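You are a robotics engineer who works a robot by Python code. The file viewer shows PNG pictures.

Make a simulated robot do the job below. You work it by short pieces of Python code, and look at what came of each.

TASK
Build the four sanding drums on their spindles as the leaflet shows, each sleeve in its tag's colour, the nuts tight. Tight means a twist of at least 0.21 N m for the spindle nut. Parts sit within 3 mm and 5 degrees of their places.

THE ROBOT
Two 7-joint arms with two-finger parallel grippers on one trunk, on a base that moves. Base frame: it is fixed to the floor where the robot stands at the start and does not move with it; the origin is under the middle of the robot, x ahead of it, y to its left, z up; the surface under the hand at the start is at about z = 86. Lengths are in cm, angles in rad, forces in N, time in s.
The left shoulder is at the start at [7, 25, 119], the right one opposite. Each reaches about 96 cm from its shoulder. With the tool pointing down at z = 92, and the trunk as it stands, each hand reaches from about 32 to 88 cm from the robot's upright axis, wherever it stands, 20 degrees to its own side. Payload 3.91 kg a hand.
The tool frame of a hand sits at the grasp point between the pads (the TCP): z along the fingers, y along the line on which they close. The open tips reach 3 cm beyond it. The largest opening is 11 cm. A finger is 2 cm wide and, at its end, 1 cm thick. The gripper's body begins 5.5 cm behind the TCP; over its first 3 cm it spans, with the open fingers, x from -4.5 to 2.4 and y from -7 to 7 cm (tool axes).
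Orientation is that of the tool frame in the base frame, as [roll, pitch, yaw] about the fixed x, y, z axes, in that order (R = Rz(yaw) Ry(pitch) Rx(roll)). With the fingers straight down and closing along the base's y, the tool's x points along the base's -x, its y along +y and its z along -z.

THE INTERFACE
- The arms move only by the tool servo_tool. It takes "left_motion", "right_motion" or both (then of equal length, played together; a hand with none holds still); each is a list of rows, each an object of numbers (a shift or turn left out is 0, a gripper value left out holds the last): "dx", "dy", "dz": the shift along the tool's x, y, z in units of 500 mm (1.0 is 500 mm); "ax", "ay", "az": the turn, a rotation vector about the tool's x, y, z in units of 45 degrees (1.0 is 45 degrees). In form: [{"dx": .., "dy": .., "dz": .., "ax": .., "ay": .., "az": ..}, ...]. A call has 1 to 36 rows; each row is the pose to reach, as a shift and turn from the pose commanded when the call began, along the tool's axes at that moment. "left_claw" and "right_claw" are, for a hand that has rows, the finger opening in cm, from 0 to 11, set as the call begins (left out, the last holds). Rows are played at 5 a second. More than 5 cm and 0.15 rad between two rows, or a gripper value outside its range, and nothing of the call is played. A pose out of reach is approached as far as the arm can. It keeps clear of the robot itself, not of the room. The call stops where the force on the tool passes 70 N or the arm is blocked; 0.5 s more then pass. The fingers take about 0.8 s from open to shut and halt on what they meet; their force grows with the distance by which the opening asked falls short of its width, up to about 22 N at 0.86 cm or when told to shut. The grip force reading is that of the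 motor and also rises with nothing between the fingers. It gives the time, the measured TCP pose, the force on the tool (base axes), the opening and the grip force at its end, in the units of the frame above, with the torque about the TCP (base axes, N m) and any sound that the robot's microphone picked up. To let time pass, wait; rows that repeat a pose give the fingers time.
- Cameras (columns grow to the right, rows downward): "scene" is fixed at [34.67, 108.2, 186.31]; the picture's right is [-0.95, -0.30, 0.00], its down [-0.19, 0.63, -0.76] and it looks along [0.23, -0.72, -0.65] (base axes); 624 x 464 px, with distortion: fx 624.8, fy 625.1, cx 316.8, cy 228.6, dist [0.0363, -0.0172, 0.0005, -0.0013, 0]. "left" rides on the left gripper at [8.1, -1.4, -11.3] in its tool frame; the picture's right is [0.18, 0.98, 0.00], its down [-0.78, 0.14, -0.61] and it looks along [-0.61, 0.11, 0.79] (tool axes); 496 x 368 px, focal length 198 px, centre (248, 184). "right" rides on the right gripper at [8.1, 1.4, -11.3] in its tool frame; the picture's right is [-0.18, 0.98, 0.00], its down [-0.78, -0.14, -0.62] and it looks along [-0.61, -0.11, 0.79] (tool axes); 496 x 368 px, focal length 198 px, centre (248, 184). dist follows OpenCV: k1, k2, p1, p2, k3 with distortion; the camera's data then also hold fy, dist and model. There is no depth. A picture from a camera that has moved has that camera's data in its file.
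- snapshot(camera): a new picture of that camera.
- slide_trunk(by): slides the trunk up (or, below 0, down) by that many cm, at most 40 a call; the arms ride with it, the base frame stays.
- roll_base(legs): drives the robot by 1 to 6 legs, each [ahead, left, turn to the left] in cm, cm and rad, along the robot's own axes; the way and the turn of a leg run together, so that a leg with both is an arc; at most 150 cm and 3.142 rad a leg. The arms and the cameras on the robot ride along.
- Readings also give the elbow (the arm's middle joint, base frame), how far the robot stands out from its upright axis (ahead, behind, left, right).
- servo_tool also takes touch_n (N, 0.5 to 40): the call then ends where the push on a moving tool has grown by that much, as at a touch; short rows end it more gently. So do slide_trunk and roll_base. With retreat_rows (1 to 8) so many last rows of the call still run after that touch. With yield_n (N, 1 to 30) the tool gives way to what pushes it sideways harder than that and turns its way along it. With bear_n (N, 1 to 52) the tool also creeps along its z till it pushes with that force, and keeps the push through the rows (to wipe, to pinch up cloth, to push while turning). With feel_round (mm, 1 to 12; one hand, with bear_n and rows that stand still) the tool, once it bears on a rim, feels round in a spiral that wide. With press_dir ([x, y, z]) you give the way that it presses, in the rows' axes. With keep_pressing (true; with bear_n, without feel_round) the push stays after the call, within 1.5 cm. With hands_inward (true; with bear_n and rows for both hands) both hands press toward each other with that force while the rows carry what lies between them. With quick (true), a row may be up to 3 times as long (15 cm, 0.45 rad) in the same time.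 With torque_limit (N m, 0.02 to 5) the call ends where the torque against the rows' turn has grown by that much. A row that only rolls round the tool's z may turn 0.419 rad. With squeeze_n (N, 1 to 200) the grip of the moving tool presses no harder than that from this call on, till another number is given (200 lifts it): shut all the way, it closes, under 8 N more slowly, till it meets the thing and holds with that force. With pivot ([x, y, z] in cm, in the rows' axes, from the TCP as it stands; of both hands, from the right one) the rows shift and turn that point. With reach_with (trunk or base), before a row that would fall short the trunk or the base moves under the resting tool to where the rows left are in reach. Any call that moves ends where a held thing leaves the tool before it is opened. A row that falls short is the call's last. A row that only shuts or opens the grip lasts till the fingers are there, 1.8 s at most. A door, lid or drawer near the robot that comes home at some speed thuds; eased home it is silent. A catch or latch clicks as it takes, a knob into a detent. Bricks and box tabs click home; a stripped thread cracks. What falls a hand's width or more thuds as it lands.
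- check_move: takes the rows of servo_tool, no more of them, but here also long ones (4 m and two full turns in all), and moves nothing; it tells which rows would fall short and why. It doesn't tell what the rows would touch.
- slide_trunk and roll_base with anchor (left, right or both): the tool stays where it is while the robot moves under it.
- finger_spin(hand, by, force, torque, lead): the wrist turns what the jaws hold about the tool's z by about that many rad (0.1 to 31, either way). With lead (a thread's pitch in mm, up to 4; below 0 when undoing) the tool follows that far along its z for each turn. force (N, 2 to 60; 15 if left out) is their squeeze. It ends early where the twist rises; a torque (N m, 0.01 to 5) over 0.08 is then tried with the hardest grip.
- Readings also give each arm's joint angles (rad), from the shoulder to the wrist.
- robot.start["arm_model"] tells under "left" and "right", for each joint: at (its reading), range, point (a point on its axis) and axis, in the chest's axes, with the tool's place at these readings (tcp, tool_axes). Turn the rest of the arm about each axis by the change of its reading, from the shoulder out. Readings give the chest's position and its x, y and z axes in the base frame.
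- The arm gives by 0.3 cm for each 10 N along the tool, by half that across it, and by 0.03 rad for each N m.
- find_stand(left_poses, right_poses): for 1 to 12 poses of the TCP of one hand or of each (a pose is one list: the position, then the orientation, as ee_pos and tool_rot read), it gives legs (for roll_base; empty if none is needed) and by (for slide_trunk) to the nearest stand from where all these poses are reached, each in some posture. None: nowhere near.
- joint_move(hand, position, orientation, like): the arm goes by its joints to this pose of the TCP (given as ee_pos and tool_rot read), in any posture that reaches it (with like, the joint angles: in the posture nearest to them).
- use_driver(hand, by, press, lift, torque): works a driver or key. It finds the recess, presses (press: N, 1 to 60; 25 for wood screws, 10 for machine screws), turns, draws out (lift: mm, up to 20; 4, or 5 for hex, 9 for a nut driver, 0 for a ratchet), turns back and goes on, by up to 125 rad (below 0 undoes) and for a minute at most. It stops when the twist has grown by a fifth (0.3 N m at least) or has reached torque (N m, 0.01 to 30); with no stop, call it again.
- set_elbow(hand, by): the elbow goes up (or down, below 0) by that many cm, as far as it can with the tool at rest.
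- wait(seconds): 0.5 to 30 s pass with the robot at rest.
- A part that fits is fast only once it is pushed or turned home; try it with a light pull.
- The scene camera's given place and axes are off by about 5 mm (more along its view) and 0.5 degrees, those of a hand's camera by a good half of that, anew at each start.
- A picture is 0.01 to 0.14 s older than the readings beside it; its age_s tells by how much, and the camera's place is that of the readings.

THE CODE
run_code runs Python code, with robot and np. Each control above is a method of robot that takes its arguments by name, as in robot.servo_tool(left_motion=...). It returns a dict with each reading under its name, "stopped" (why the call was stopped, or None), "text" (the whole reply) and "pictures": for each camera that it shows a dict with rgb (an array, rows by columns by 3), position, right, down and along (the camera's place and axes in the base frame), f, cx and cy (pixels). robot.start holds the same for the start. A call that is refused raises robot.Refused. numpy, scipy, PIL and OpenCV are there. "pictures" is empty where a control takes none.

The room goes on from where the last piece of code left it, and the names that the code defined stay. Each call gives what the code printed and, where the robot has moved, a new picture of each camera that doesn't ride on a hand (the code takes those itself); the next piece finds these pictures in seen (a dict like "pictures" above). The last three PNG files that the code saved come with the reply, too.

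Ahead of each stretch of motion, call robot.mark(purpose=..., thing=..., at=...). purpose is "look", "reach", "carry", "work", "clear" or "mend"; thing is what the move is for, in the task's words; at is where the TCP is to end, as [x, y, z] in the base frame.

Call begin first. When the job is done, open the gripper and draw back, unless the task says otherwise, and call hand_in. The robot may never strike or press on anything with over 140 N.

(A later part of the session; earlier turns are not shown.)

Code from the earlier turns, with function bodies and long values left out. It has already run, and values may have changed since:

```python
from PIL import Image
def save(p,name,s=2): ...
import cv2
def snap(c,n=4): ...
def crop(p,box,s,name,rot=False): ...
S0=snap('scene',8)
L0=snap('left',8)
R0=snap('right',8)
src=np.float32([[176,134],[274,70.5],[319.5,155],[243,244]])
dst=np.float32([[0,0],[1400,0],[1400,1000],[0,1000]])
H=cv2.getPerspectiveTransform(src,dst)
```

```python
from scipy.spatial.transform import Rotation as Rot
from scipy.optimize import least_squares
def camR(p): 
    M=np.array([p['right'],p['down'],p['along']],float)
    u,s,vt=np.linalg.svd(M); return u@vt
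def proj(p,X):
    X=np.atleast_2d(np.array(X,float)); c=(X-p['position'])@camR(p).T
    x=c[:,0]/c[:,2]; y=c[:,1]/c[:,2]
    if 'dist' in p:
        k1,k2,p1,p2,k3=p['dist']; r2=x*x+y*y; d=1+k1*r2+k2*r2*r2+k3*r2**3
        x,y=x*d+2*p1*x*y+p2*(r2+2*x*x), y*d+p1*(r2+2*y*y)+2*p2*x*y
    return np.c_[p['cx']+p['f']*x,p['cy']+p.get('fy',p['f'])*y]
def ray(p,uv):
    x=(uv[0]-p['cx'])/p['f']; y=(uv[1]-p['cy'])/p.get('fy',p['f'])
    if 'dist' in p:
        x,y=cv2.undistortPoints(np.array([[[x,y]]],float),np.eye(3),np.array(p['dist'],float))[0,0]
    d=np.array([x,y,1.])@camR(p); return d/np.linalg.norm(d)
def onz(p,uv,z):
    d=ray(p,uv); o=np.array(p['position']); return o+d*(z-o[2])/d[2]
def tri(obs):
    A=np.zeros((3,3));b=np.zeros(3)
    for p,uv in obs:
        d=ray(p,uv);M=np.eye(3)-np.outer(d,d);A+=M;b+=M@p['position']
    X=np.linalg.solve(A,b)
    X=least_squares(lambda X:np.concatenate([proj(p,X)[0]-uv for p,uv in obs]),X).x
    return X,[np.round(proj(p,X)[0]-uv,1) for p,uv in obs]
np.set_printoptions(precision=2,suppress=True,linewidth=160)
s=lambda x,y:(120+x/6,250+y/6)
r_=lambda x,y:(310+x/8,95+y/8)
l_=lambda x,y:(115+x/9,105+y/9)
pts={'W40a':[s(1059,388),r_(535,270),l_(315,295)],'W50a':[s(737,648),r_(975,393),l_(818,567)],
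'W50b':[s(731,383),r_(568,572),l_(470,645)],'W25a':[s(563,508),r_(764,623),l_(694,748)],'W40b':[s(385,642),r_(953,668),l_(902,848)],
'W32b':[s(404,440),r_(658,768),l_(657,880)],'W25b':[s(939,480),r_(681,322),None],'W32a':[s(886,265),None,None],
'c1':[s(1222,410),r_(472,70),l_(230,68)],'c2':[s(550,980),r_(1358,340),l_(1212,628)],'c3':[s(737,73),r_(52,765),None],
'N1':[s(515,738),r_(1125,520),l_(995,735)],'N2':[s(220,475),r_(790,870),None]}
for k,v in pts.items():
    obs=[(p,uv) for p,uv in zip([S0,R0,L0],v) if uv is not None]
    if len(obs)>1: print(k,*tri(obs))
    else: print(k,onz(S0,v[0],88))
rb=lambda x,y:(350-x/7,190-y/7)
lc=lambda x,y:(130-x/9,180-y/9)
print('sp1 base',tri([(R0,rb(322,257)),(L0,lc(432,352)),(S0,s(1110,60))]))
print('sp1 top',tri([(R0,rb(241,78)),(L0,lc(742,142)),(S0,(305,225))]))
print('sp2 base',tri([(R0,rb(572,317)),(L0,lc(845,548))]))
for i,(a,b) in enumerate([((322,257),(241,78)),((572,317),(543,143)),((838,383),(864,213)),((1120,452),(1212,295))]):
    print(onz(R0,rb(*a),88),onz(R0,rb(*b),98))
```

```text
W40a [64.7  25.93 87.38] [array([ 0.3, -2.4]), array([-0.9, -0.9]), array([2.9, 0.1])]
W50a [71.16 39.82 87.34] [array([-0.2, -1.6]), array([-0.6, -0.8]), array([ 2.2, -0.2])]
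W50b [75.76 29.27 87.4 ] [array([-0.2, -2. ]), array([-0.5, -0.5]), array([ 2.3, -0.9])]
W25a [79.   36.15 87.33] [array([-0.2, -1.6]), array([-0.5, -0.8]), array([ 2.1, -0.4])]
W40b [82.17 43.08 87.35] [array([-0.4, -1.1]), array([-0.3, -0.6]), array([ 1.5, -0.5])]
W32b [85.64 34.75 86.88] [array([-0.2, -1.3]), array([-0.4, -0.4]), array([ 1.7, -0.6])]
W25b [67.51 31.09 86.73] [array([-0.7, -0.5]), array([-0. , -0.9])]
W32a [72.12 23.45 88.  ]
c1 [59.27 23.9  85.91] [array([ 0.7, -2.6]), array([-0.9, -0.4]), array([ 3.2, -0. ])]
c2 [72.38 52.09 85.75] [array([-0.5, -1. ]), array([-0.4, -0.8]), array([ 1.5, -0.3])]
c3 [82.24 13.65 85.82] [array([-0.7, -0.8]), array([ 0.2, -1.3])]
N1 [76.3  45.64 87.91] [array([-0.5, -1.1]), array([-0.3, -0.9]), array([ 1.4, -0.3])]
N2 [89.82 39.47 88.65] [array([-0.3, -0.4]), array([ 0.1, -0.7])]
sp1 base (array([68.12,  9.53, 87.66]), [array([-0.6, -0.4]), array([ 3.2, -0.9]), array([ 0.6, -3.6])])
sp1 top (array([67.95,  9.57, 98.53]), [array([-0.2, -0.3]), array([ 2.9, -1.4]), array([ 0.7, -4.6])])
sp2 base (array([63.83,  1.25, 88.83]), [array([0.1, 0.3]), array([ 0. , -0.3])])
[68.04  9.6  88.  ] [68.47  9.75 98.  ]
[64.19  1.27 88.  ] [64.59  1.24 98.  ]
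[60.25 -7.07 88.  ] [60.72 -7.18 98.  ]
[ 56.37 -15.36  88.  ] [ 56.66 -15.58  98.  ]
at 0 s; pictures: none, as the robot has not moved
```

```python
TH=-0.437
U=np.array([np.cos(TH),np.sin(TH),0]);V=np.array([-np.sin(TH),np.cos(TH),0]);Z=np.array([0,0,1.])
C0=np.array([62.2,-2.9,0])
def uvz(X): X=np.array(X)-C0; return np.array([X@U,X@V,X[...,2]]).T
def W(u,v,z): return C0+u*U+v*V+z*Z
ra=lambda x,y:(x/6,y/6)
sc=lambda x,y:(350+x/8,105+y/8)
tops={'D45':[(625,1083),(192,233)],'D35':[(168,878),(557,140)],'D27':[(205,250),(930,458)],'D20':[(677,930),(322,355)],
'Sy25':[(482,1078),(264,160)],'Sr50':[(396,865),(497,252)],'Sr32':[(633,681),(541,461)],'Sb40':[(342,595),(700,368)],'Sy40':[(570,348),(780,568)],'Sg32':[(55,465),(856,303)]}
for k,(a,b) in tops.items():
    X,e=tri([(R0,ra(*a)),(S0,sc(*b))]); print(k,X,uvz(X),e)
print('Sb25',uvz(onz(R0,ra(232,1032),93.5)),'Sg50',uvz(onz(S0,sc(1063,352),93.5)))
for k,v in pts.items():
    obs=[(p,uv) for p,uv in zip([S0,R0,L0],v) if uv is not None]
    print(k,uvz(tri(obs)[0] if len(obs)>1 else onz(S0,v[0],88)))
print('leaflet', uvz(onz(S0,(243,244),85.7)),uvz(onz(S0,(319.5,155),85.7)), uvz(tri([(S0,(176,134)),(L0,(110-515/7,310-62/7))])[0]))
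print('table corners',uvz(onz(S0,(195,454),85.5)),uvz(onz(S0,(525,161),85.5)),uvz(onz(S0,(4,267),85.5)))
def Rdown(yaw=0,tilt=0):
    # yaw: relative to table frame; tilt>0: top of the tool leans toward its -x side
    R=np.array([-U,V,-Z]).T
    return Rot.from_rotvec(Z*yaw).as_matrix()@R@Rot.from_rotvec([0,tilt,0]).as_matrix()
def pose(X,R): return [float(a) for a in X]+[float(a) for a in Rot.from_matrix(R).as_euler('xyz')]
print(Rdown(0,0.5))
r=robot.find_stand(left_poses=[pose(W(8,47,90),Rdown()),pose(W(0,-14,92),Rdown()),pose(W(-9,28,90),Rdown())],right_poses=[pose(W(8,-48,93),Rdown()),pose(W(0,14,95),Rdown()),pose(W(0,14,108),Rdown())])
print(r)
```

```text
D45 [ 64.09 -39.09  92.23] [ 17.03 -31.99  92.23] [array([ 0.2, -1.2]), array([-0.8, -1.2])]
D35 [ 53.53 -52.4   90.07] [ 13.1  -48.52  90.07] [array([ 0. , -1.1]), array([-1.1, -0.9])]
D27 [ 37.43 -34.22  91.11] [ -9.19 -38.86  91.11] [array([0.2, 0.2]), array([ 0.7, -0.1])]
D20 [ 58.18 -33.08  92.04] [  9.13 -29.04  92.04] [array([ 0.1, -1. ]), array([-0.9, -0.9])]
Sy25 [ 62.77 -44.5   92.31] [ 18.12 -37.45  92.31] [array([ 0.3, -1.3]), array([-0.8, -1.4])]
Sr50 [ 53.96 -41.5   91.89] [  8.87 -38.45  91.89] [array([ 0. , -1.4]), array([-1.5, -1.2])]
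Sr32 [ 49.87 -29.59  91.51] [  0.12 -29.4   91.51] [array([-0. , -0.3]), array([-0.4, -0.2])]
Sb40 [ 45.86 -37.61  90.82] [ -0.11 -38.36  90.82] [array([-0.1, -0.3]), array([-0.5, -0.1])]
Sy40 [ 41.25 -25.4   91.89] [ -9.46 -29.25  91.89] [array([0.1, 0.2]), array([0.4, 0. ])]
Sg32 [ 41.12 -43.49  90.66] [ -1.92 -45.69  90.66] [array([0.1, 0.1]), array([ 0.4, -0. ])]
Sb25 [ 17.41 -45.29  93.5 ] Sg50 [-10.62 -43.69  93.5 ]
W40a [-9.94 27.18 87.38]
W50a [-9.96 42.5  87.34]
W50b [-1.33 34.88 87.4 ]
W25a [-1.3  42.49 87.33]
W40b [-1.37 50.11 87.35]
W32b [ 5.3  44.03 86.88]
W25b [-9.58 33.04 86.73]
W32a [-2.17 28.07 88.  ]
c1 [-14.    23.04  85.91]
c2 [-14.05  54.13  85.75]
c3 [11.15 23.47 85.82]
N1 [-7.76 49.95 87.91]
N2 [ 7.09 50.08 88.65]
leaflet [15.53 19.21 85.7 ] [ 27.26 -20.96  85.7 ] [ 29.65  22.81 112.79]
table corners [-18.13  61.25  85.5 ] [-17.23 -57.77  85.5 ] [50.15 60.92 85.5 ]
[[-0.8   0.42 -0.43]
 [ 0.37  0.91  0.2 ]
 [ 0.48  0.   -0.88]]
{'stopped': None, 'text': 'legs: [[22.5, 0.0, 0.0]]\nby: 0.0', 'legs': [[22.5, 0.0, 0.0]], 'by': 0.0, 'pictures': {}}
at 0 s; pictures: scene
```

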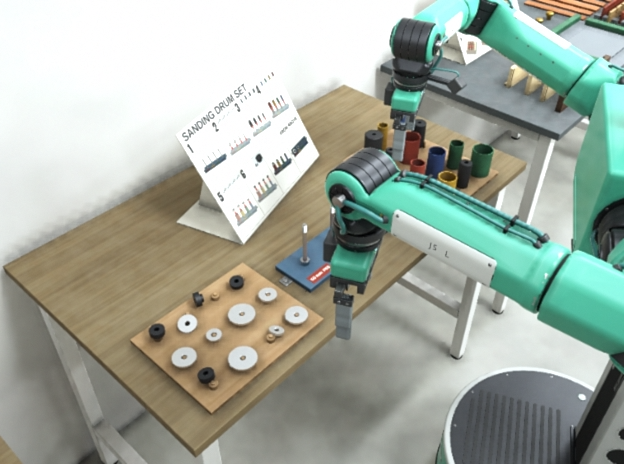

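```python
LOG=[]
def show(r,hands=('left','right')):
    print('t',r.get('time'),'stopped',r.get('stopped'))
    for h in hands:
        print(h,'uvz',uvz(r[h+'_ee_pos']),'rot',r[h+'_tool_rot'],'F',r[h+'_contact_force'],'T',r[h+'_torque'],'w',r[h+'_grip_width'],'gf',r[h+'_gripper_force'],'q',r[h+'_joint angles'])
goal=W(-51.5,0,0)[:2]-np.array([0.16,0.08]); th=TH
M=np.array([[np.sin(th)/th,-(1-np.cos(th))/th],[(1-np.cos(th))/th,np.sin(th)/th]])
al=np.linalg.solve(M,goal); print(goal,al)
robot.mark(purpose='reach',thing='lower washers',at=[float(a) for a in W(-3.7,46.8,121.4)])
r=robot.roll_base(legs=[[float(al[0]),float(al[1]),th]])
print(r['text']); last=r
S1=snap('scene',6); L1=snap('left',6); R1=snap('right',6)
save(L1,'a.png',3); save(R1,'b.png',3)
```

```text
[15.38 18.82] [11.02 21.88]
time: 2.2
left_ee_pos: [78.24, 41.44, 121.52]
left_tool_rot: [-3.139, -0.004, 2.708]
left_contact_force: [-0.1, 0.0, 0.9]
left_torque: [0.01, -0.02, 0.01]
left_grip_width: 11.0
left_gripper_force: 0.0
left_joint angles: [-0.194, 2.087, 0.393, 1.81, 2.101, -1.599, 0.401]
left_elbow: [51.68, 67.58, 138.56]
right_ee_pos: [60.35, -3.0, 119.45]
right_tool_rot: [-3.139, -0.003, 2.707]
right_contact_force: [0.1, 0.0, 0.4]
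right_torque: [-0.03, 0.01, -0.02]
right_grip_width: 11.03
right_gripper_force: 0.0
right_joint angles: [1.922, 0.356, -1.471, 1.744, -1.206, 1.726, -1.71]
right_elbow: [38.41, -32.43, 132.15]
trunk travel left (down, up): [-62.5, 31.5]
robot x, y, heading: [14.89, 18.78, -0.436]
stands out: [54.7, 29.0, 68.1, 43.3]
chest position: [15.72, 19.07, 118.89]
chest axes: [[0.9073, -0.4205, -0.0039], [0.4205, 0.9073, -0.0022], [0.0045, 0.0003, 1.0]]
at 2 s; pictures: scene, a.png, b.png
```

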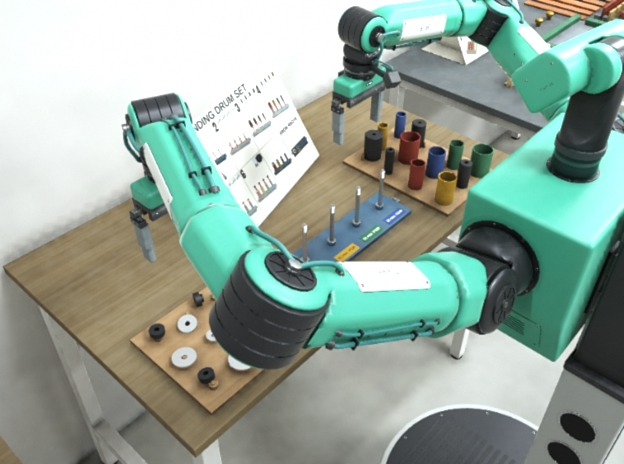

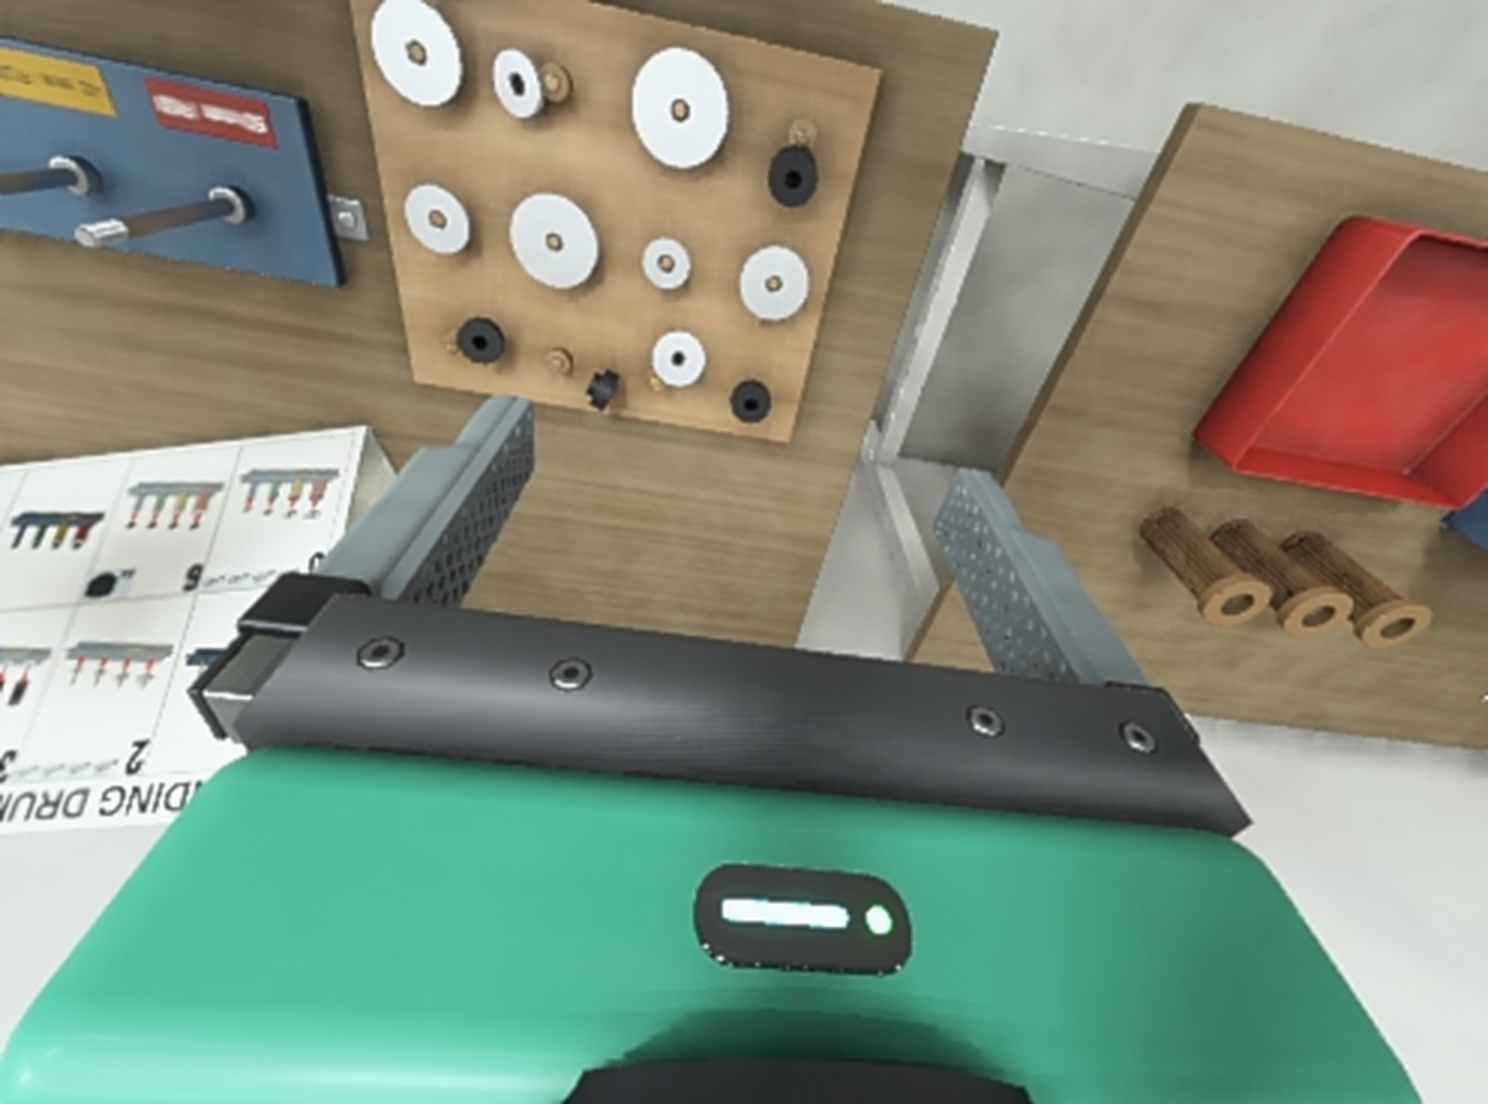

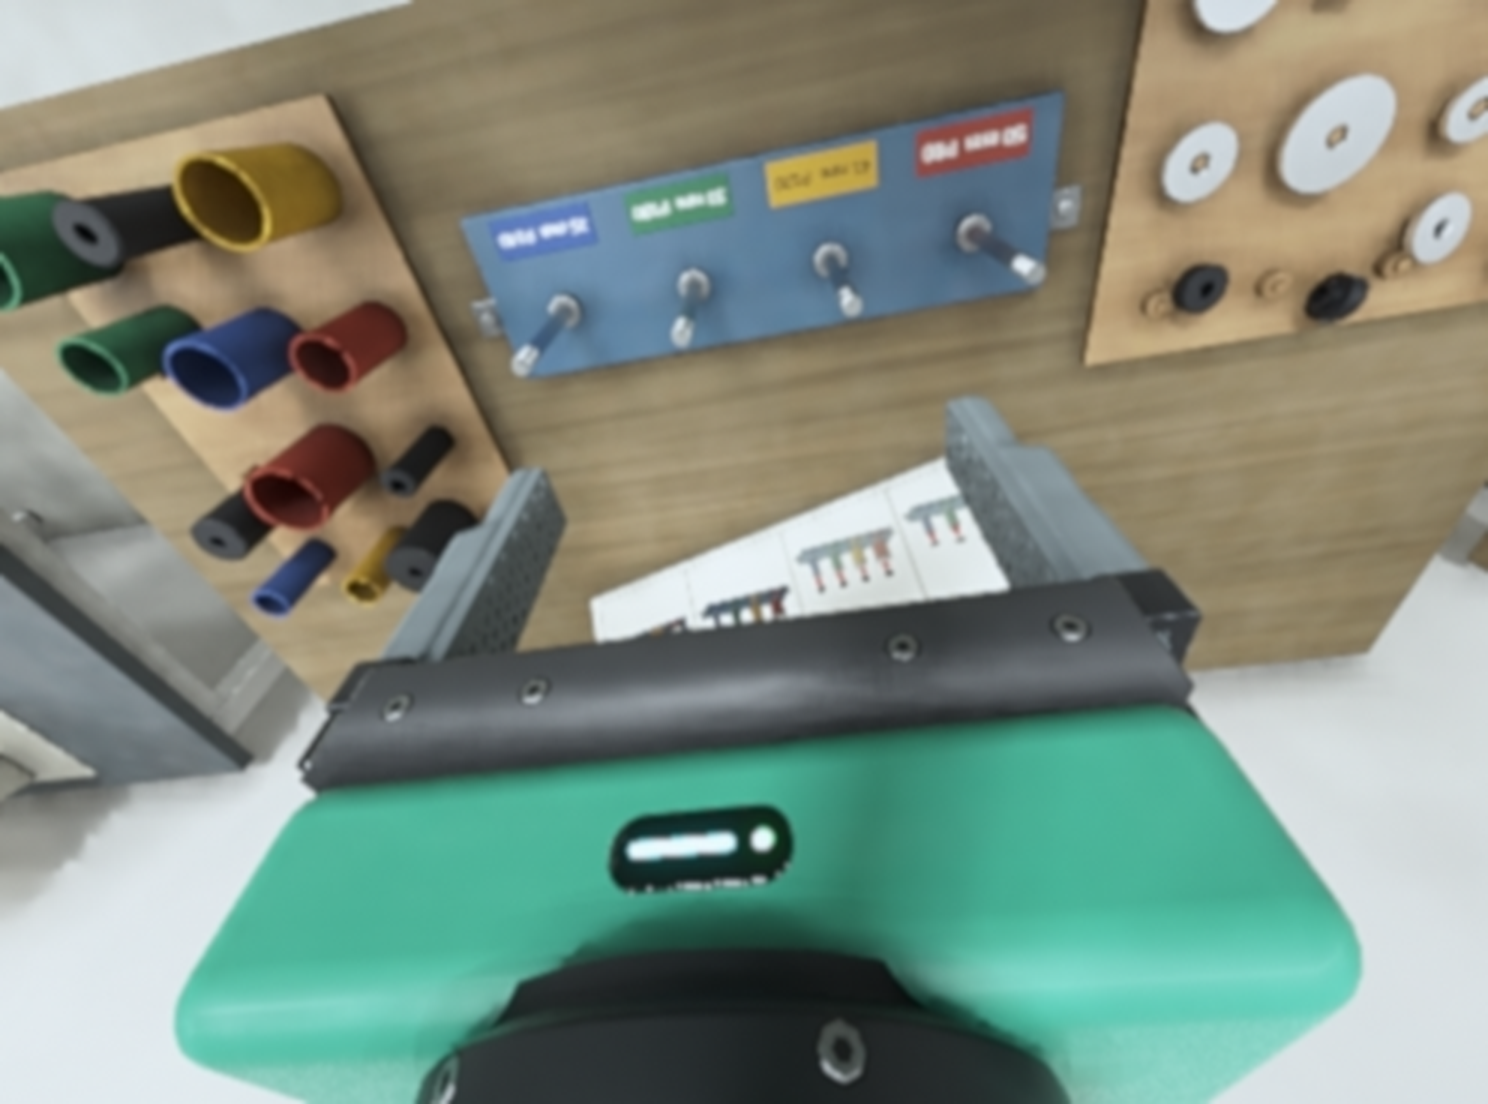

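```python
crop(L1,(110,0,300,155),7,'a.png')
crop(R1,(150,20,370,135),6.5,'b.png')
crop(S1,(280,100,500,275),6.5,'c.png')
print({k:v for k,v in L1.items() if k not in('rgb','acc')})
```

```text
{'position': array([ 70.49,  43.41, 132.83]), 'right': array([ 0.25,  0.97, -0.  ]), 'down': array([ 0.77, -0.2 ,  0.61]), 'along': array([ 0.59, -0.16, -0.79]), 'f': 197.8, 'cx': 248.0, 'cy': 184.0, 'age_s': 0.034}
at 2 s; pictures: a.png, b.png, c.png
```

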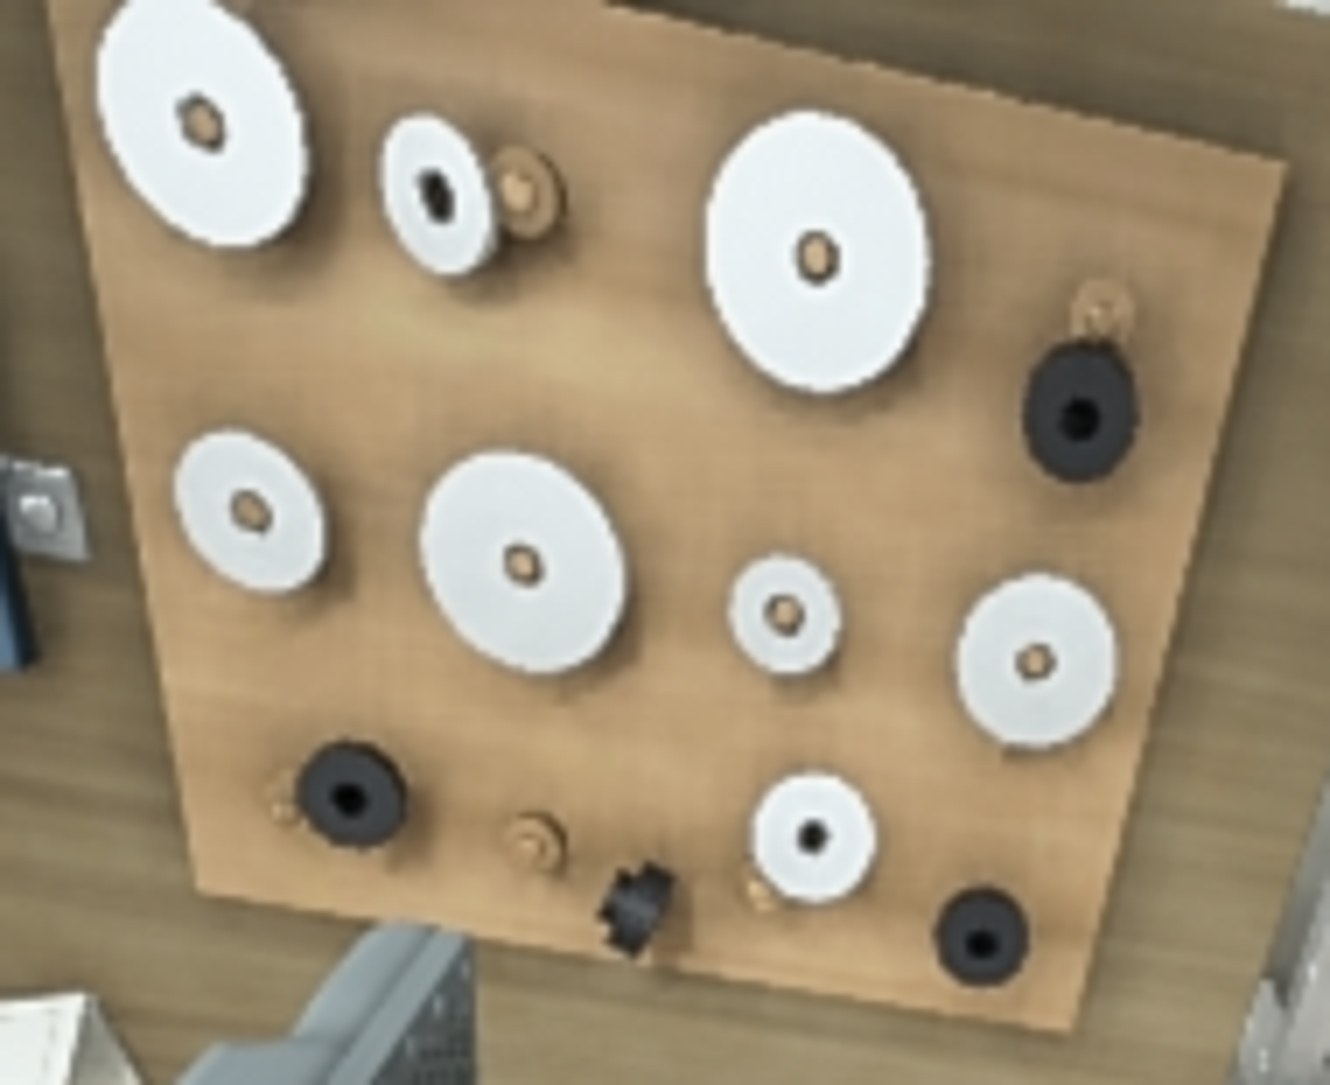

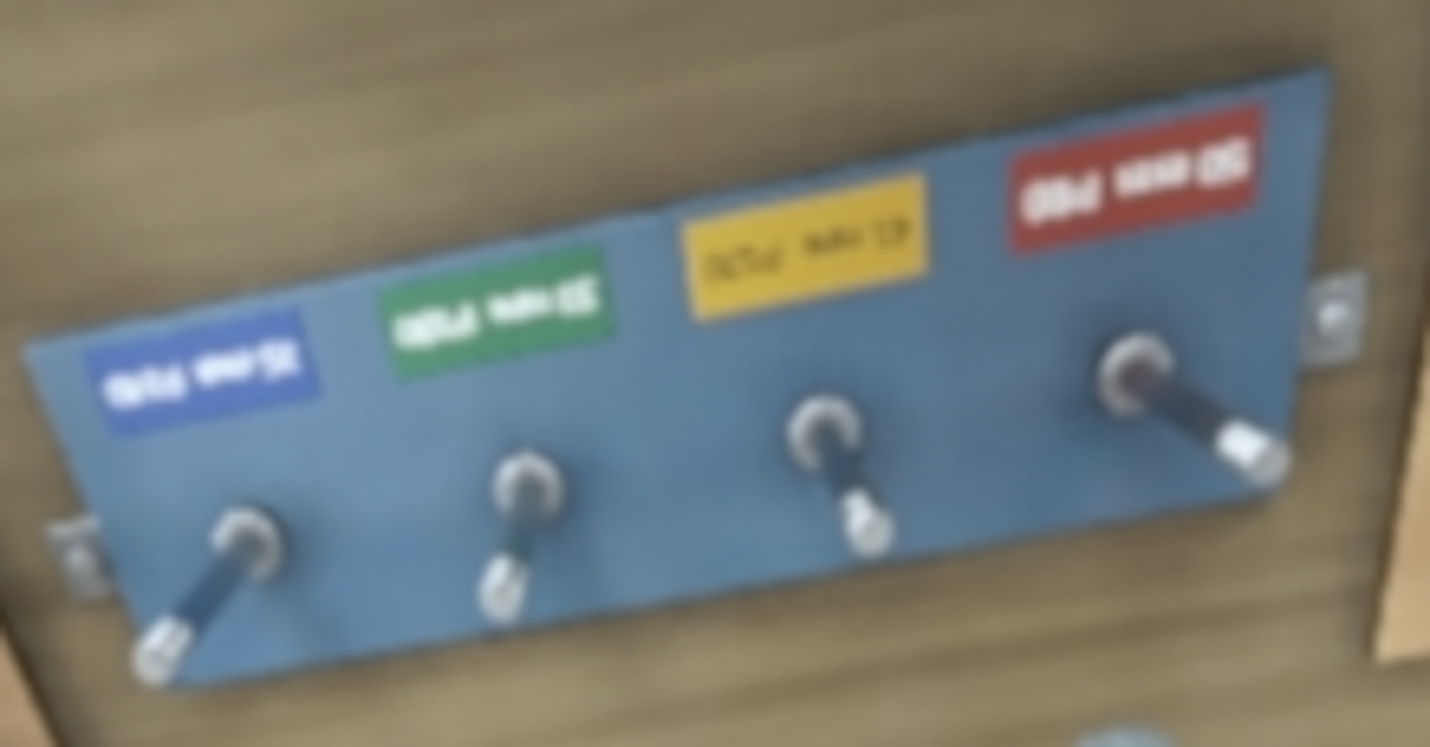

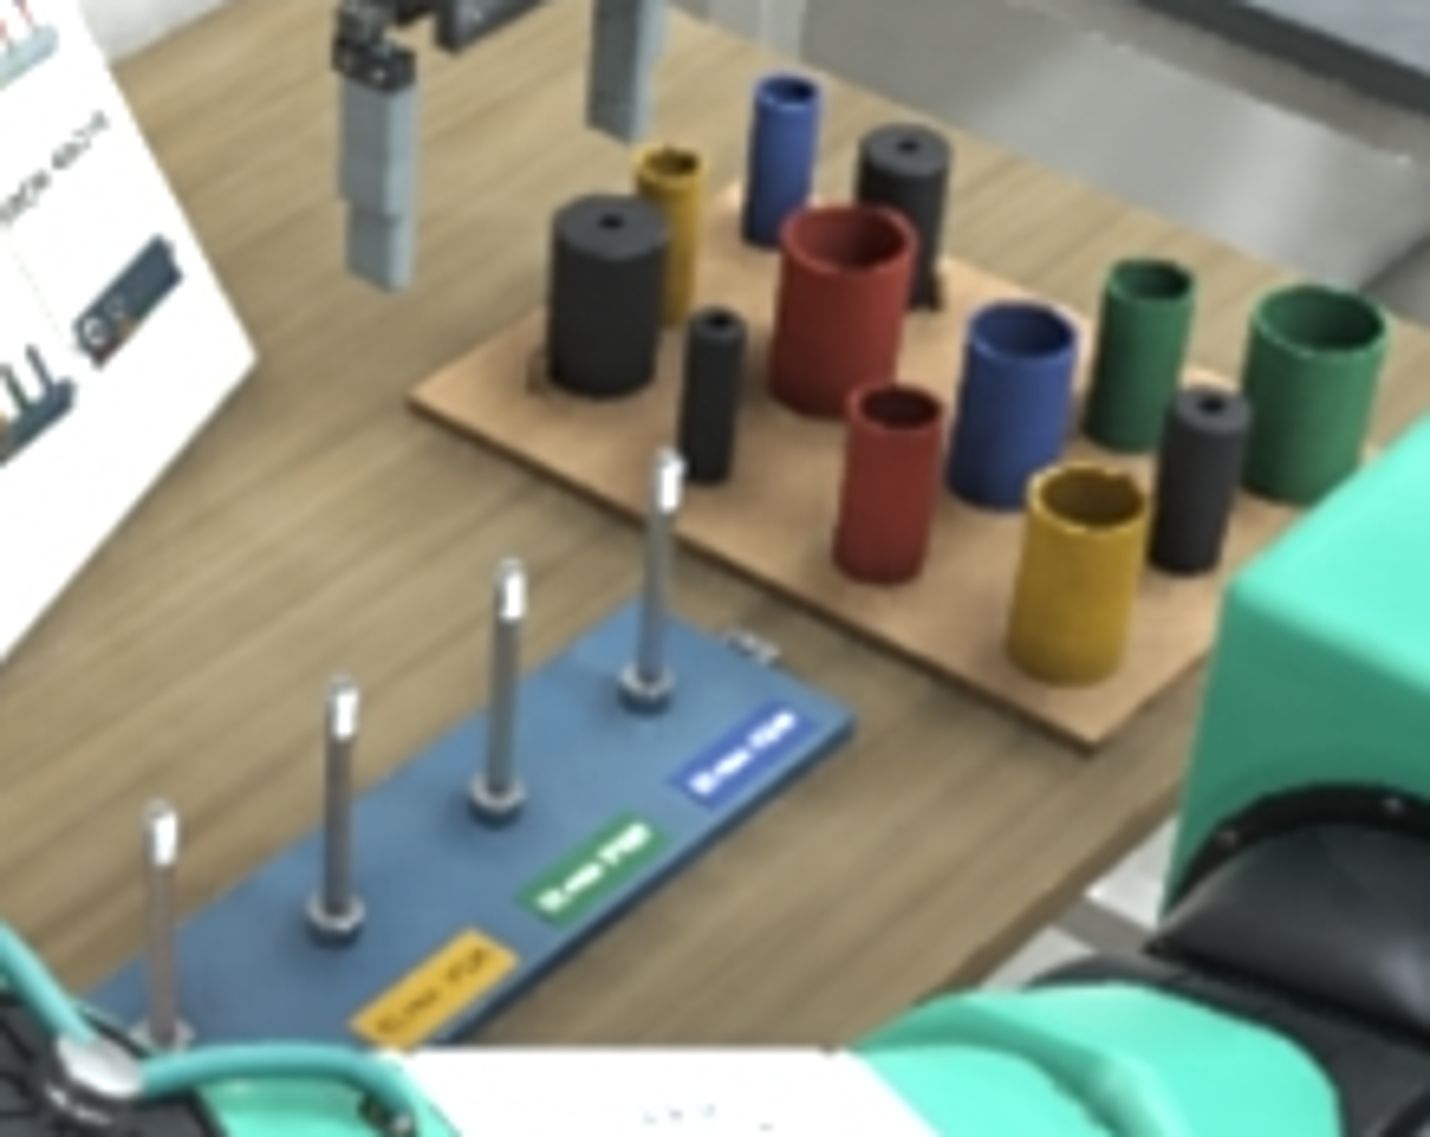

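```python
PICS={'S0':(S0,'scene'),'S1':(S1,'scene'),'L0':(L0,'left'),'L1':(L1,'left'),'R0':(R0,'right'),'R1':(R1,'right')}
CAL={'scene':np.zeros(6),'left':np.zeros(6),'right':np.zeros(6)}
def cor(p,c):
    R=camR(p); q=dict(p); Rn=Rot.from_rotvec(c[:3]).as_matrix()@R
    q['position']=p['position']+c[3:]@R; q['right'],q['down'],q['along']=Rn; return q
def CP(name): p,c=PICS[name]; return cor(p,CAL[c])
OBS=[]
for k,v in pts.items():
    for n,uv in zip(['S0','R0','L0'],v):
        if uv is not None: OBS.append((k,n,np.array(uv)))
for k,(a,b) in tops.items(): OBS+= [(k,'R0',np.array(ra(*a))),(k,'S0',np.array(sc(*b)))]
def add(n,f,d):
    for k,xy in d.items(): OBS.append((k,n,np.array(f(*xy))))
add('L1',lambda x,y:(110+x/7,y/7),dict(W40a=(202,123),W25b=(436,195),W50a=(817,257),N1=(1080,418),W32a=(251,511),W50b=(523,564),W25a=(785,613),W40b=(1035,661),N3=(349,798),pegN4=(533,845),W32b=(812,836),N2=(982,942),c2=(1288,162),c3=(196,890),c4=(1073,1032),pegW25=(516,187),pegN1=(1101,312)))
add('S0',s,dict(N3=(699,186),pegN4=(571,268),c4=(61,539),pegW25=(903,519),pegN1=(561,797),b1=(1110,60),p1=(1143,238)))
add('R1',lambda x,y:(150+x/6.5,20+y/6.5),dict(b1=(1136,373),b2=(824,431),b3=(528,485),b4=(248,541),t1=(1265,458),t2=(870,531),t3=(501,599),t4=(156,663),y1=(682,224),y2=(922,173),y3=(929,271),y4=(696,323),p1=(1330,66),p2=(24,345),c3=(1376,661)))
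add('S1',lambda x,y:(280+x/6.5,100+y/6.5),dict(b2=(335,912),b3=(497,792),b4=(647,685),t1=(160,810),t2=(343,686),t3=(511,567),t4=(668,457),y1=(519,960),y4=(472,928),y3=(349,1022),p2=(856,716),Sb25=(788,92),D20=(717,320),Sr50=(848,238),d1=(1095,741),d2=(410,398)))
add('R0',rb,dict(b1=(322,257),b2=(572,317),b3=(838,383),b4=(1120,452),t1=(241,78),t2=(543,143),t3=(864,213),t4=(1212,295),y1=(618,523),y2=(415,470),y3=(445,400),y4=(640,450),p2=(1270,708)))
add('R0',ra,dict(Sb25=(232,1032),d1=(848,210),d2=(895,1098)))
add('L0',lc,dict(b1=(432,352),b2=(845,548),t1=(742,142),y1=(975,856),y2=(632,688),y3=(640,601),y4=(978,765),p1=(142,455)))
add('R1',lambda x,y:(x/3,y/3),dict(D27=(86,232),Sy40=(223,199),Sg32=(94,365),Sb40=(204,374),Sr32=(323,360),Sr50=(288,497),D20=(400,482),D35=(218,541),Sb25=(273,601),Sy25=(364,588),W32a=(1200,163),W50b=(1337,136),d1=(326,94)))
add('L1',lambda x,y:(x/3,y/3),dict(b1=(226,203),t1=(87,235),p1=(298,97)))
def BA(OBS):
    names=sorted({o[0] for o in OBS}); idx={n:i for i,n in enumerate(names)}
    X0=np.array([tri([(CP(n),uv) for k,n,uv in OBS if k==nm])[0] for nm in names])
    cams=['scene','left','right']
    by={}
    for k,n,uv in OBS: by.setdefault(n,[]).append((idx[k],uv))
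    def f(x):
        cal=x[:18].reshape(3,6);X=x[18:].reshape(-1,3);res=[]
        for n,l in by.items():
            p,c=PICS[n];q=cor(p,cal[cams.index(c)])
            res.append((proj(q,X[[i for i,_ in l]])-np.array([u for _,u in l])).ravel()/0.3)
        sg=np.array([[.009]*3+[.6]*3,[.004]*3+[.25]*3,[.004]*3+[.25]*3])
        res.append((cal/sg).ravel());return np.concatenate(res)
    so=least_squares(f,np.r_[np.concatenate([CAL[c] for c in cams]),X0.ravel()],loss='soft_l1')
    for i,c in enumerate(cams): CAL[c]=so.x[6*i:6*i+6]
    print('rms px',np.sqrt(np.mean(so.fun[:-18]**2))*.3)
    return {n:so.x[18:].reshape(-1,3)[i] for n,i in idx.items()}
PT=BA(OBS)
for c in CAL: print(c,np.degrees(CAL[c][:3]),CAL[c][3:])
for k,X in PT.items(): print(k,uvz(X), max(np.linalg.norm(proj(CP(n),X)[0]-uv) for kk,n,uv in OBS if kk==k).round(2))
```

```text
rms px 0.30939195801989455
scene [-0.15  0.23  0.  ] [ 0.52 -0.78  0.43]
left [ 0.71  0.13 -0.31] [ 0.35 -0.14  0.35]
right [ 0.18 -0.17  0.06] [ 0.17  0.25 -0.23]
D20 [  8.05 -27.42  94.42] 0.85
D27 [ -9.76 -36.26  94.08] 0.48
D35 [ 10.72 -44.5   93.9 ] 0.29
D45 [ 16.08 -30.62  94.23] 0.12
N1 [-7.82 49.58 89.18] 0.91
N2 [ 6.94 49.67 90.02] 0.49
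N3 [ 6.26 29.29 88.82] 0.0
Sb25 [ 17.49 -44.88  93.75] 1.03
Sb40 [ -1.52 -35.31  94.39] 0.34
Sg32 [ -3.18 -42.07  94.21] 0.78
Sr32 [ -0.95 -27.45  94.37] 0.66
Sr50 [  7.97 -36.5   94.15] 1.3
Sy25 [ 16.97 -35.7   94.42] 0.97
Sy40 [ -9.9  -27.51  94.41] 1.1
W25a [-1.48 42.28 88.61] 0.29
W25b [-9.53 32.68 88.12] 0.4
W32a [-1.43 27.25 88.53] 0.17
W32b [ 5.09 43.8  88.19] 0.43
W40a [-9.94 27.26 88.49] 0.76
W40b [-1.52 49.75 88.66] 0.64
W50a [-9.99 42.27 88.58] 0.44
W50b [-1.46 34.78 88.56] 0.71
b1 [ 0.01 14.1  88.58] 0.8
b2 [ 0.02  4.92 88.5 ] 0.49
b3 [ 0.05 -4.25 88.35] 0.42
b4 [  0.18 -13.5   87.99] 0.59
c1 [-13.96  23.26  86.92] 0.45
c2 [-14.    53.7   87.05] 0.66
c3 [10.96 23.32 87.26] 0.38
c4 [10.94 53.81 87.29] 0.1
d1 [-13.73 -23.62  86.53] 0.77
d2 [ 21.02 -23.59  86.63] 0.14
p1 [-6.37 19.23 87.16] 0.82
p2 [ -6.18 -18.59  86.86] 1.31
pegN1 [-10.11  49.67  88.38] 0.2
pegN4 [ 6.94 34.86 88.38] 0.07
pegW25 [-10.    34.69  88.24] 0.46
t1 [-0.02 14.03 98.97] 0.9
t2 [ 0.02  4.85 98.89] 0.81
t3 [ 0.03 -4.23 98.98] 0.83
t4 [  0.08 -13.33  98.91] 0.41
y1 [-5.85  1.5  87.39] 0.44
y2 [-5.88  8.3  87.36] 0.87
y3 [-3.5   8.33 87.47] 0.41
y4 [-3.43  1.49 87.49] 0.51
at 2 s; pictures: none, as the robot has not moved
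```

```python
from scipy.spatial.transform import Slerp
def cur(h,r=None):
    r=r or last
    return np.array(r[h+'_ee_pos'],float),Rot.from_euler('xyz',r[h+'_tool_rot']).as_matrix()
def dense(wps,rad=4.0):
    # wps: list of (pos,R); corners rounded by quadratic Beziers; the turn is spread by the way
    P=[np.array(w[0],float) for w in wps]; n=len(P)
    rv=[Rot.from_matrix(wps[0][1].T@w[1]).as_rotvec() for w in wps]
    Q=[np.r_[p,r*28] for p,r in zip(P,rv)]
    out=[Q[0]]
    for i in range(1,n-1):
        a,b,c=Q[i-1],Q[i],Q[i+1]; la=np.linalg.norm(b-a); lc=np.linalg.norm(c-b)
        rr=rad[i-1] if hasattr(rad,'__len__') else rad
        da=min(rr,la*(0.5 if i>1 else 0.9)); dc=min(rr,lc*(0.5 if i<n-2 else 0.9))
        p0=b+(a-b)/max(la,1e-9)*da; p2=b+(c-b)/max(lc,1e-9)*dc
        out+=list(np.linspace(out[-1],p0,30)[1:])
        out+=[(1-t)**2*p0+2*t*(1-t)*b+t*t*p2 for t in np.linspace(0,1,25)[1:]]
    out+=list(np.linspace(out[-1],Q[-1],40)[1:])
    return np.array(out)
def plan(h,wps,vmax=4.0,acc=1.3,rad=4.0,n=None,start=None):
    p0,R0_=start or cur(h); D=dense([(p0,R0_)]+list(wps),rad)
    ds=np.maximum(np.linalg.norm(np.diff(D[:,:3],axis=0),axis=1),np.linalg.norm(np.diff(D[:,3:],axis=0),axis=1))
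    S=np.r_[0,np.cumsum(ds+1e-9)]; L=S[-1]
    v=min(vmax,np.sqrt(L*acc)); ta=v/acc; T=L/v+ta
    N=n or max(1,int(np.ceil(T)))
    t=np.arange(1,N+1)/N*T
    sv=np.where(t<ta,.5*acc*t*t,np.where(t>T-ta,L-.5*acc*(T-t)**2,.5*v*ta+v*(t-ta)))
    Q=np.array([np.interp(sv,S,D[:,k]) for k in range(6)]).T
    rows=[]
    for q in Q:
        d=R0_.T@(q[:3]-p0)/50; a=q[3:]/28/(np.pi/4)
        rows.append(dict(dx=float(d[0]),dy=float(d[1]),dz=float(d[2]),ax=float(a[0]),ay=float(a[1]),az=float(a[2])))
    return rows
def rows2(left=None,right=None,**k):
    m={h:w for h,w in(('left',left),('right',right)) if w is not None}
    n=max(len(plan(h,w,**k)) for h,w in m.items())
    return {h+'_motion':plan(h,w,n=n,**k) for h,w in m.items()}
def chk(left=None,right=None,**k):
    print(robot.check_move(**rows2(left,right,**k))['text'])
def go(left=None,right=None,vmax=4.0,acc=1.3,rad=4.0,**kw):
    global last
    a=rows2(left,right,vmax=vmax,acc=acc,rad=rad)
    r=robot.servo_tool(**a,**kw); last=r; LOG.append(r)
    show(r,[h for h,w in(('left',left),('right',right)) if w is not None])
    for ln in r['text'].split('\n'):
        if any(w in ln.lower() for w in('sound','heard','short','micro','thud','click')): print('  >>',ln)
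    return r
def mark(p,t,X): robot.mark(purpose=p,thing=t,at=[round(float(a),1) for a in X])
TILT=np.radians(28); RT=Rdown(0,TILT); RV=Rdown()
GW=np.array([-0.25,0,2.35])
def tcp(X,R,g): return np.array(X)-R@g
print(RT.T@Z)
w=W(-1.46,34.78,88.4)
chk(left=[(tcp(w+13*Z,RT,GW),RT)],right=[(W(8,-28,112),RV)])
for X in [w,W(-1.5,49.75,88.4),W(0,14,102),W(0,14,89),W(0,-13.4,102),W(0,-13.4,89)]:
    chk(left=[(tcp(X,RT,GW),RT)])
```

```text
[ 0.47  0.   -0.88]
every row is in reach
every row is in reach
every row is in reach
left hand would fall short: row 11, 12, 13 (row 11: joint 1, 2 at its end (1 is at the shoulder); short by 1.1 cm and 0.017 rad; another posture of the arm reaches the last pose; with reach_with the robot looks for a place from which the rows are in reach)
left hand would fall short: row 12, 13, 14, 15 (row 12: joint 1, 2 at its end (1 is at the shoulder); short by 2.9 cm and 0.035 rad; another posture of the arm reaches the last pose; with reach_with the robot looks for a place from which the rows are in reach)
left hand would fall short: row 11, 12, 13, 14, 15, 16, 17, 18, 19 (row 11: joint 1, 2 at its end (1 is at the shoulder); short by 1.9 cm and 0.017 rad; the last pose is in reach with the trunk moved by 5.0 cm; with reach_with the robot looks for a place from which the rows are in reach)
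left hand would fall short: row 12, 13, 14, 15, 16, 17, 18, 19, 20, 21 (row 12: joint 1, 2 at its end (1 is at the shoulder); short by 2.4 cm and 0.017 rad; another posture of the arm reaches the last pose; with reach_with the robot looks for a place from which the rows are in reach)
at 2 s; pictures: scene
```

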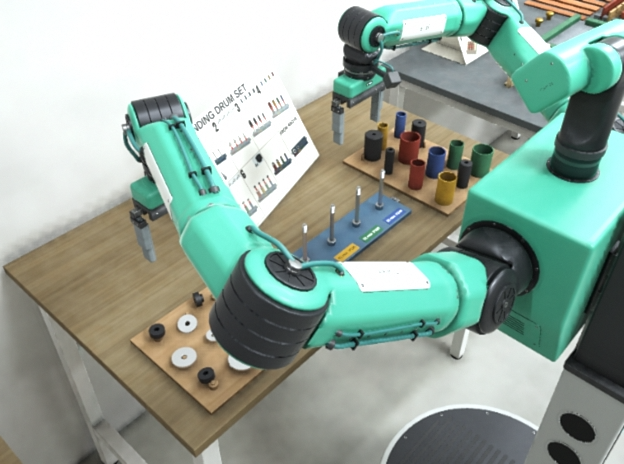

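```python
AM=robot.start['arm_model']
def fk(h,q,r=None,full=False):
    r=r or last; m=AM[h]; R=np.eye(3); t=np.zeros(3); pts_=[]; axs=[]
    for i in range(7):
        a=np.array(m['axis'][i]);a/=np.linalg.norm(a); p=np.array(m['point'][i])
        pts_.append(R@p+t); axs.append(R@a)
        Ri=Rot.from_rotvec(a*(q[i]-m['at'][i])).as_matrix()
        t=R@(p-Ri@p)+t; R=R@Ri
    Rc=np.array(r['chest axes']).T; pc=np.array(r['chest position'])
    X=Rc@(R@np.array(m['tcp'])+t)+pc; Rt=Rc@R@np.array(m['tool_axes']).T
    if full: return X,Rt,[Rc@p+pc for p in pts_],[Rc@a for a in axs]
    return X,Rt
for h in('left','right'): print(fk(h,last[h+'_joint angles'])[0],last[h+'_ee_pos'])
def ik(h,X,R,q0,w=0.02,ez=None):
    lo,hi=np.array(AM[h]['range']).T
    def f(q):
        x,r,ps,_=fk(h,q,full=True)
        e=[(x-X),Rot.from_matrix(R.T@r).as_rotvec()*20,w*(q-q0)]
        if ez is not None: e.append([0.05*(ps[3][2]-ez)])
        return np.concatenate(e)
    so=least_squares(f,np.clip(q0,lo+.02,hi-.02),bounds=(lo+.01,hi-.01)); return so.x,np.linalg.norm(so.fun[:6])
lo,hi=np.array(AM['left']['range']).T
rng=np.random.default_rng(0)
for nm,X in [('above',w+13*Z),('sp4',W(0,-13.4,89))]:
    sols=[]
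    for i in range(25):
        q,e=ik('left',tcp(X,RT,GW),RT,rng.uniform(lo,hi),w=0.002)
        if e<0.05: sols.append(np.r_[q,uvz(fk('left',q,full=True)[2][3]),np.minimum(q-lo,hi-q).min()])
    print(nm); print(np.array(sorted(sols,key=lambda a:a[0])))
```

```text
[ 77.95  41.39 121.64] [78.24, 41.44, 121.52]
[ 59.83  -2.92 119.63] [60.35, -3.0, 119.45]
above
[[ -1.14   2.23   1.01   1.69   2.11  -1.72   0.66 -21.05  55.76 128.64   0.01]
 [ -0.81   2.51   0.42   1.69   2.43  -1.42   0.41 -19.99  48.25 140.06   0.06]
 [  1.53   0.98  -1.47   1.69  -1.25   2.    -2.35 -21.03  57.24 118.     0.01]
 [  1.53   0.98  -1.47   1.69  -1.25   2.    -2.35 -21.03  57.24 118.     0.01]
 [  1.53   0.98  -1.47   1.69   1.89  -2.     0.79 -21.02  57.23 118.     0.01]
 [  1.53   0.98  -1.47   1.69   1.89  -2.     0.79 -21.02  57.23 118.     0.01]
 [  1.53   0.98  -1.47   1.69   1.89  -2.     0.79 -21.02  57.23 118.     0.01]
 [  1.53   0.98  -1.47   1.69   1.89  -2.     0.79 -21.02  57.23 118.     0.01]
 [  1.62   0.98  -1.59   1.69  -1.21   1.95  -2.37 -21.09  57.28 119.89   0.06]
 [  2.18  -0.39   2.42   1.69  -2.54  -1.35  -0.74 -13.21  11.16 139.08   0.01]
 [  2.18  -0.39   2.42   1.69  -2.54  -1.35  -0.74 -13.21  11.16 139.08   0.01]
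 [  2.18  -0.39   2.42   1.69   0.61   1.35   2.41 -13.22  11.16 139.08   0.01]
 [  2.18  -0.39   2.42   1.69   0.61   1.35   2.41 -13.22  11.16 139.08   0.01]
 [  2.18  -0.39   2.42   1.69   0.61   1.35   2.41 -13.22  11.16 139.08   0.01]
 [  2.25  -0.3    2.56   1.69  -2.67  -1.29  -0.62 -13.9   14.48 141.95   0.01]
 [  2.25  -0.3    2.56   1.69   0.47   1.29   2.52 -13.9   14.48 141.95   0.01]]
sp4
[[  1.09  -0.15  -1.09   1.1   -1.8    2.    -1.94  -9.66  17.44 101.45   0.01]
 [  1.09  -0.15  -1.09   1.1   -1.8    2.    -1.94  -9.66  17.44 101.45   0.01]
 [  1.09  -0.15  -1.09   1.1    1.34  -2.     1.2   -9.66  17.44 101.46   0.01]
 [  1.19  -0.11  -1.26   1.1    1.53  -1.88   1.22  -7.97  18.93 104.64   0.12]
 [  1.34  -0.08  -1.52   1.1    1.79  -1.72   1.2   -6.19  19.95 109.95   0.29]
 [  1.35  -0.08  -1.53   1.1    1.79  -1.71   1.2   -6.15  19.96 110.11   0.3 ]
 [  1.43  -0.08  -1.67   1.1    1.94  -1.62   1.17  -5.57  19.87 113.31   0.32]
 [  1.47  -0.09  -1.72   1.1    1.99  -1.59   1.16  -5.45  19.73 114.44   0.31]
 [  1.65  -0.15  -2.04   1.1    2.33  -1.41   1.04  -5.61  17.6  121.15   0.25]]
at 2 s; pictures: none, as the robot has not moved
```

```python
qn=np.array([1.9,0.9,-1.9,1.7,2.1,-1.75,0.7])
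for X in [w+13*Z,w,W(-1.5,49.75,88.4),W(-10,42.3,88.4),W(-10,27,88.4),W(-10,27,102),W(0,14,102),W(0,14,89),W(0,-13.4,102),W(0,-13.4,89)]:
    q,e=ik('left',tcp(X,RT,GW),RT,qn,ez=126); print(uvz(X),q,round(e,2),uvz(fk('left',q,full=True)[2][3]))
Xa=tcp(w+13*Z,RT,GW)
qa,e=ik('left',Xa,RT,qn,ez=128); print(qa)
q0=np.array(last['left_joint angles'])
for t in np.linspace(0,1,9):
    x,r,ps,_=fk('left',q0+(qa-q0)*t,full=True); print(uvz(x),uvz(x+r[:,2])-uvz(x),uvz(ps[3]),uvz(ps[5]))
lo,hi=np.array(AM['right']['range']).T
qr=np.array(last['right_joint angles'])
for X in [W(16,-30.6,95),W(17.5,-44.9,95),W(17.5,-44.9,108),W(-9.8,-36,95),W(0,14,108),W(0,14,95),W(0,-13.4,108)]:
    q,e=ik('right',X,RV,qr,ez=125); print(uvz(X),q,round(e,2))
```

```text
[ -1.46  34.78 101.4 ] [ 1.89  0.95 -1.98  1.69  2.05 -1.79  0.7 ] 0.0 [-21.11  56.52 126.  ]
[-1.46 34.78 88.4 ] [ 1.87  0.82 -2.33  1.65  2.07 -1.43  0.58] 0.0 [-17.61  53.54 125.99]
[-1.5  49.75 88.4 ] [ 1.95  0.98 -2.47  1.47  2.02 -1.5   0.26] 0.0 [-22.72  57.68 125.99]
[-10.   42.3  88.4] [ 2.03  1.09 -2.48  1.86  1.93 -1.44  0.56] 0.0 [-26.81  60.11 125.99]
[-10.   27.   88.4] [ 1.87  0.83 -2.29  1.96  2.01 -1.32  0.88] 0.0 [-17.82  53.73 126.  ]
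[-10.  27. 102.] [ 1.89  0.96 -1.91  2.01  2.12 -1.69  1.  ] 0.0 [-21.55  56.85 126.  ]
[ -0.  14. 102.] [ 1.79  0.55 -1.83  1.63  2.17 -1.68  1.03] 0.0 [-10.59  44.51 126.  ]
[-0. 14. 89.] [ 1.8   0.43 -2.2   1.59  2.22 -1.34  0.86] 0.0 [ -8.65  40.59 126.  ]
[  0.  -13.4 102. ] [ 1.76 -0.09 -1.81  1.14  2.31 -1.61  1.16] 0.0 [ -5.83  19.8  126.  ]
[  0.  -13.4  89. ] [ 1.79 -0.24 -2.3   1.1   2.63 -1.31  0.9 ] 0.0 [ -6.98  14.27 125.99]
[ 1.97  0.92 -2.1   1.69  2.09 -1.74  0.67]
[ -4.47  46.8  121.64] [ 0. -0. -1.] [-39.22  59.52 138.54] [ -4.49  46.82 140.64]
[ -8.04  52.96 118.08] [-0.01 -0.13 -0.99] [-44.12  62.32 133.62] [ -7.86  55.5  136.91]
[ -9.95  55.07 112.64] [-0.03 -0.29 -0.96] [-46.05  64.18 127.5 ] [ -9.33  60.56 130.82]
[ -9.68  53.4  107.06] [-0.09 -0.43 -0.9 ] [-44.84  65.04 121.6 ] [ -8.06  61.48 124.18]
[ -7.81  48.98 102.83] [-0.18 -0.5  -0.85] [-40.94  64.9  117.27] [ -4.47  58.55 118.91]
[ -5.43  43.35 100.57] [-0.29 -0.5  -0.82] [-35.3   63.82 115.53] [  0.06  52.81 116.1 ]
[ -3.37  38.19 100.12] [-0.39 -0.4  -0.83] [-29.24  61.89 116.87] [  4.13  45.82 115.82]
[ -1.82  35.01 101.1 ] [-0.46 -0.23 -0.86] [-24.09  59.23 121.23] [  6.9   39.29 117.43]
[ -0.58  34.78 103.59] [-0.47  0.   -0.88] [-21.07  55.97 128.  ] [  8.35  34.78 120.37]
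[ 16.  -30.6  95. ] [ 1.79  0.71 -2.07  1.41 -1.34  1.26 -2.52] 0.0
[ 17.5 -44.9  95. ] [ 1.83  0.83 -2.17  1.21 -1.25  1.25 -2.85] 0.0
[ 17.5 -44.9 108. ] [ 1.81  0.88 -1.77  1.2  -1.43  1.62 -2.83] 0.0
[ -9.8 -36.   95. ] [ 2.16  1.27 -2.39  2.25 -1.6   1.27 -2.23] 0.0
[ -0.  14. 108.] [ 1.72 -0.   -1.54  1.47 -1.42  1.62 -1.66] 0.0
[-0. 14. 95.] [ 1.74 -0.05 -1.9   1.48 -1.36  1.26 -1.67] 0.0
[  0.  -13.4 108. ] [ 1.76  0.67 -1.58  1.94 -1.4   1.62 -1.87] 0.0
at 2 s; pictures: none, as the robot has not moved
```

```python
qa,e=ik('left',Xa,RT,qn,ez=126)
mark('reach','50 mm lower washer',tcp(w,RT,GW))
pp=pose(Xa,RT)
r=robot.joint_move(hand='left',position=pp[:3],orientation=pp[3:],like=[float(a) for a in qa]); last=r
show(r); print(uvz(Xa), r['robot x, y, heading'],r['chest position'])
def take(name,c,n=4):
    p=snap(c,n); p['read']={k:v for k,v in last.items() if k not in('pictures','text')}; PICS[name]=(p,c); return p
L2=take('L2','left'); save(L2,'a.png',3)
```

```text
t 7.8 stopped None
left uvz [ -0.56  34.94 103.59] rot [-3.141, -0.484, 2.702] F [-0.1, 0.2, 0.8] T [0.0, 0.04, 0.0] w 11.0 gf 0.0 q [1.838, 0.967, -1.897, 1.707, 2.019, -1.819, 0.721]
right uvz [ -1.63  -0.97 119.44] rot [-3.14, -0.001, 2.707] F [-0.2, 0.0, 0.6] T [0.0, 0.0, 0.0] w 11.03 gf 0.1 q [1.925, 0.356, -1.478, 1.747, -1.204, 1.719, -1.709]
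[ -0.58  34.78 103.59] [14.88, 18.77, -0.436] [15.65, 18.89, 119.18]
at 8 s; pictures: scene, a.png
```

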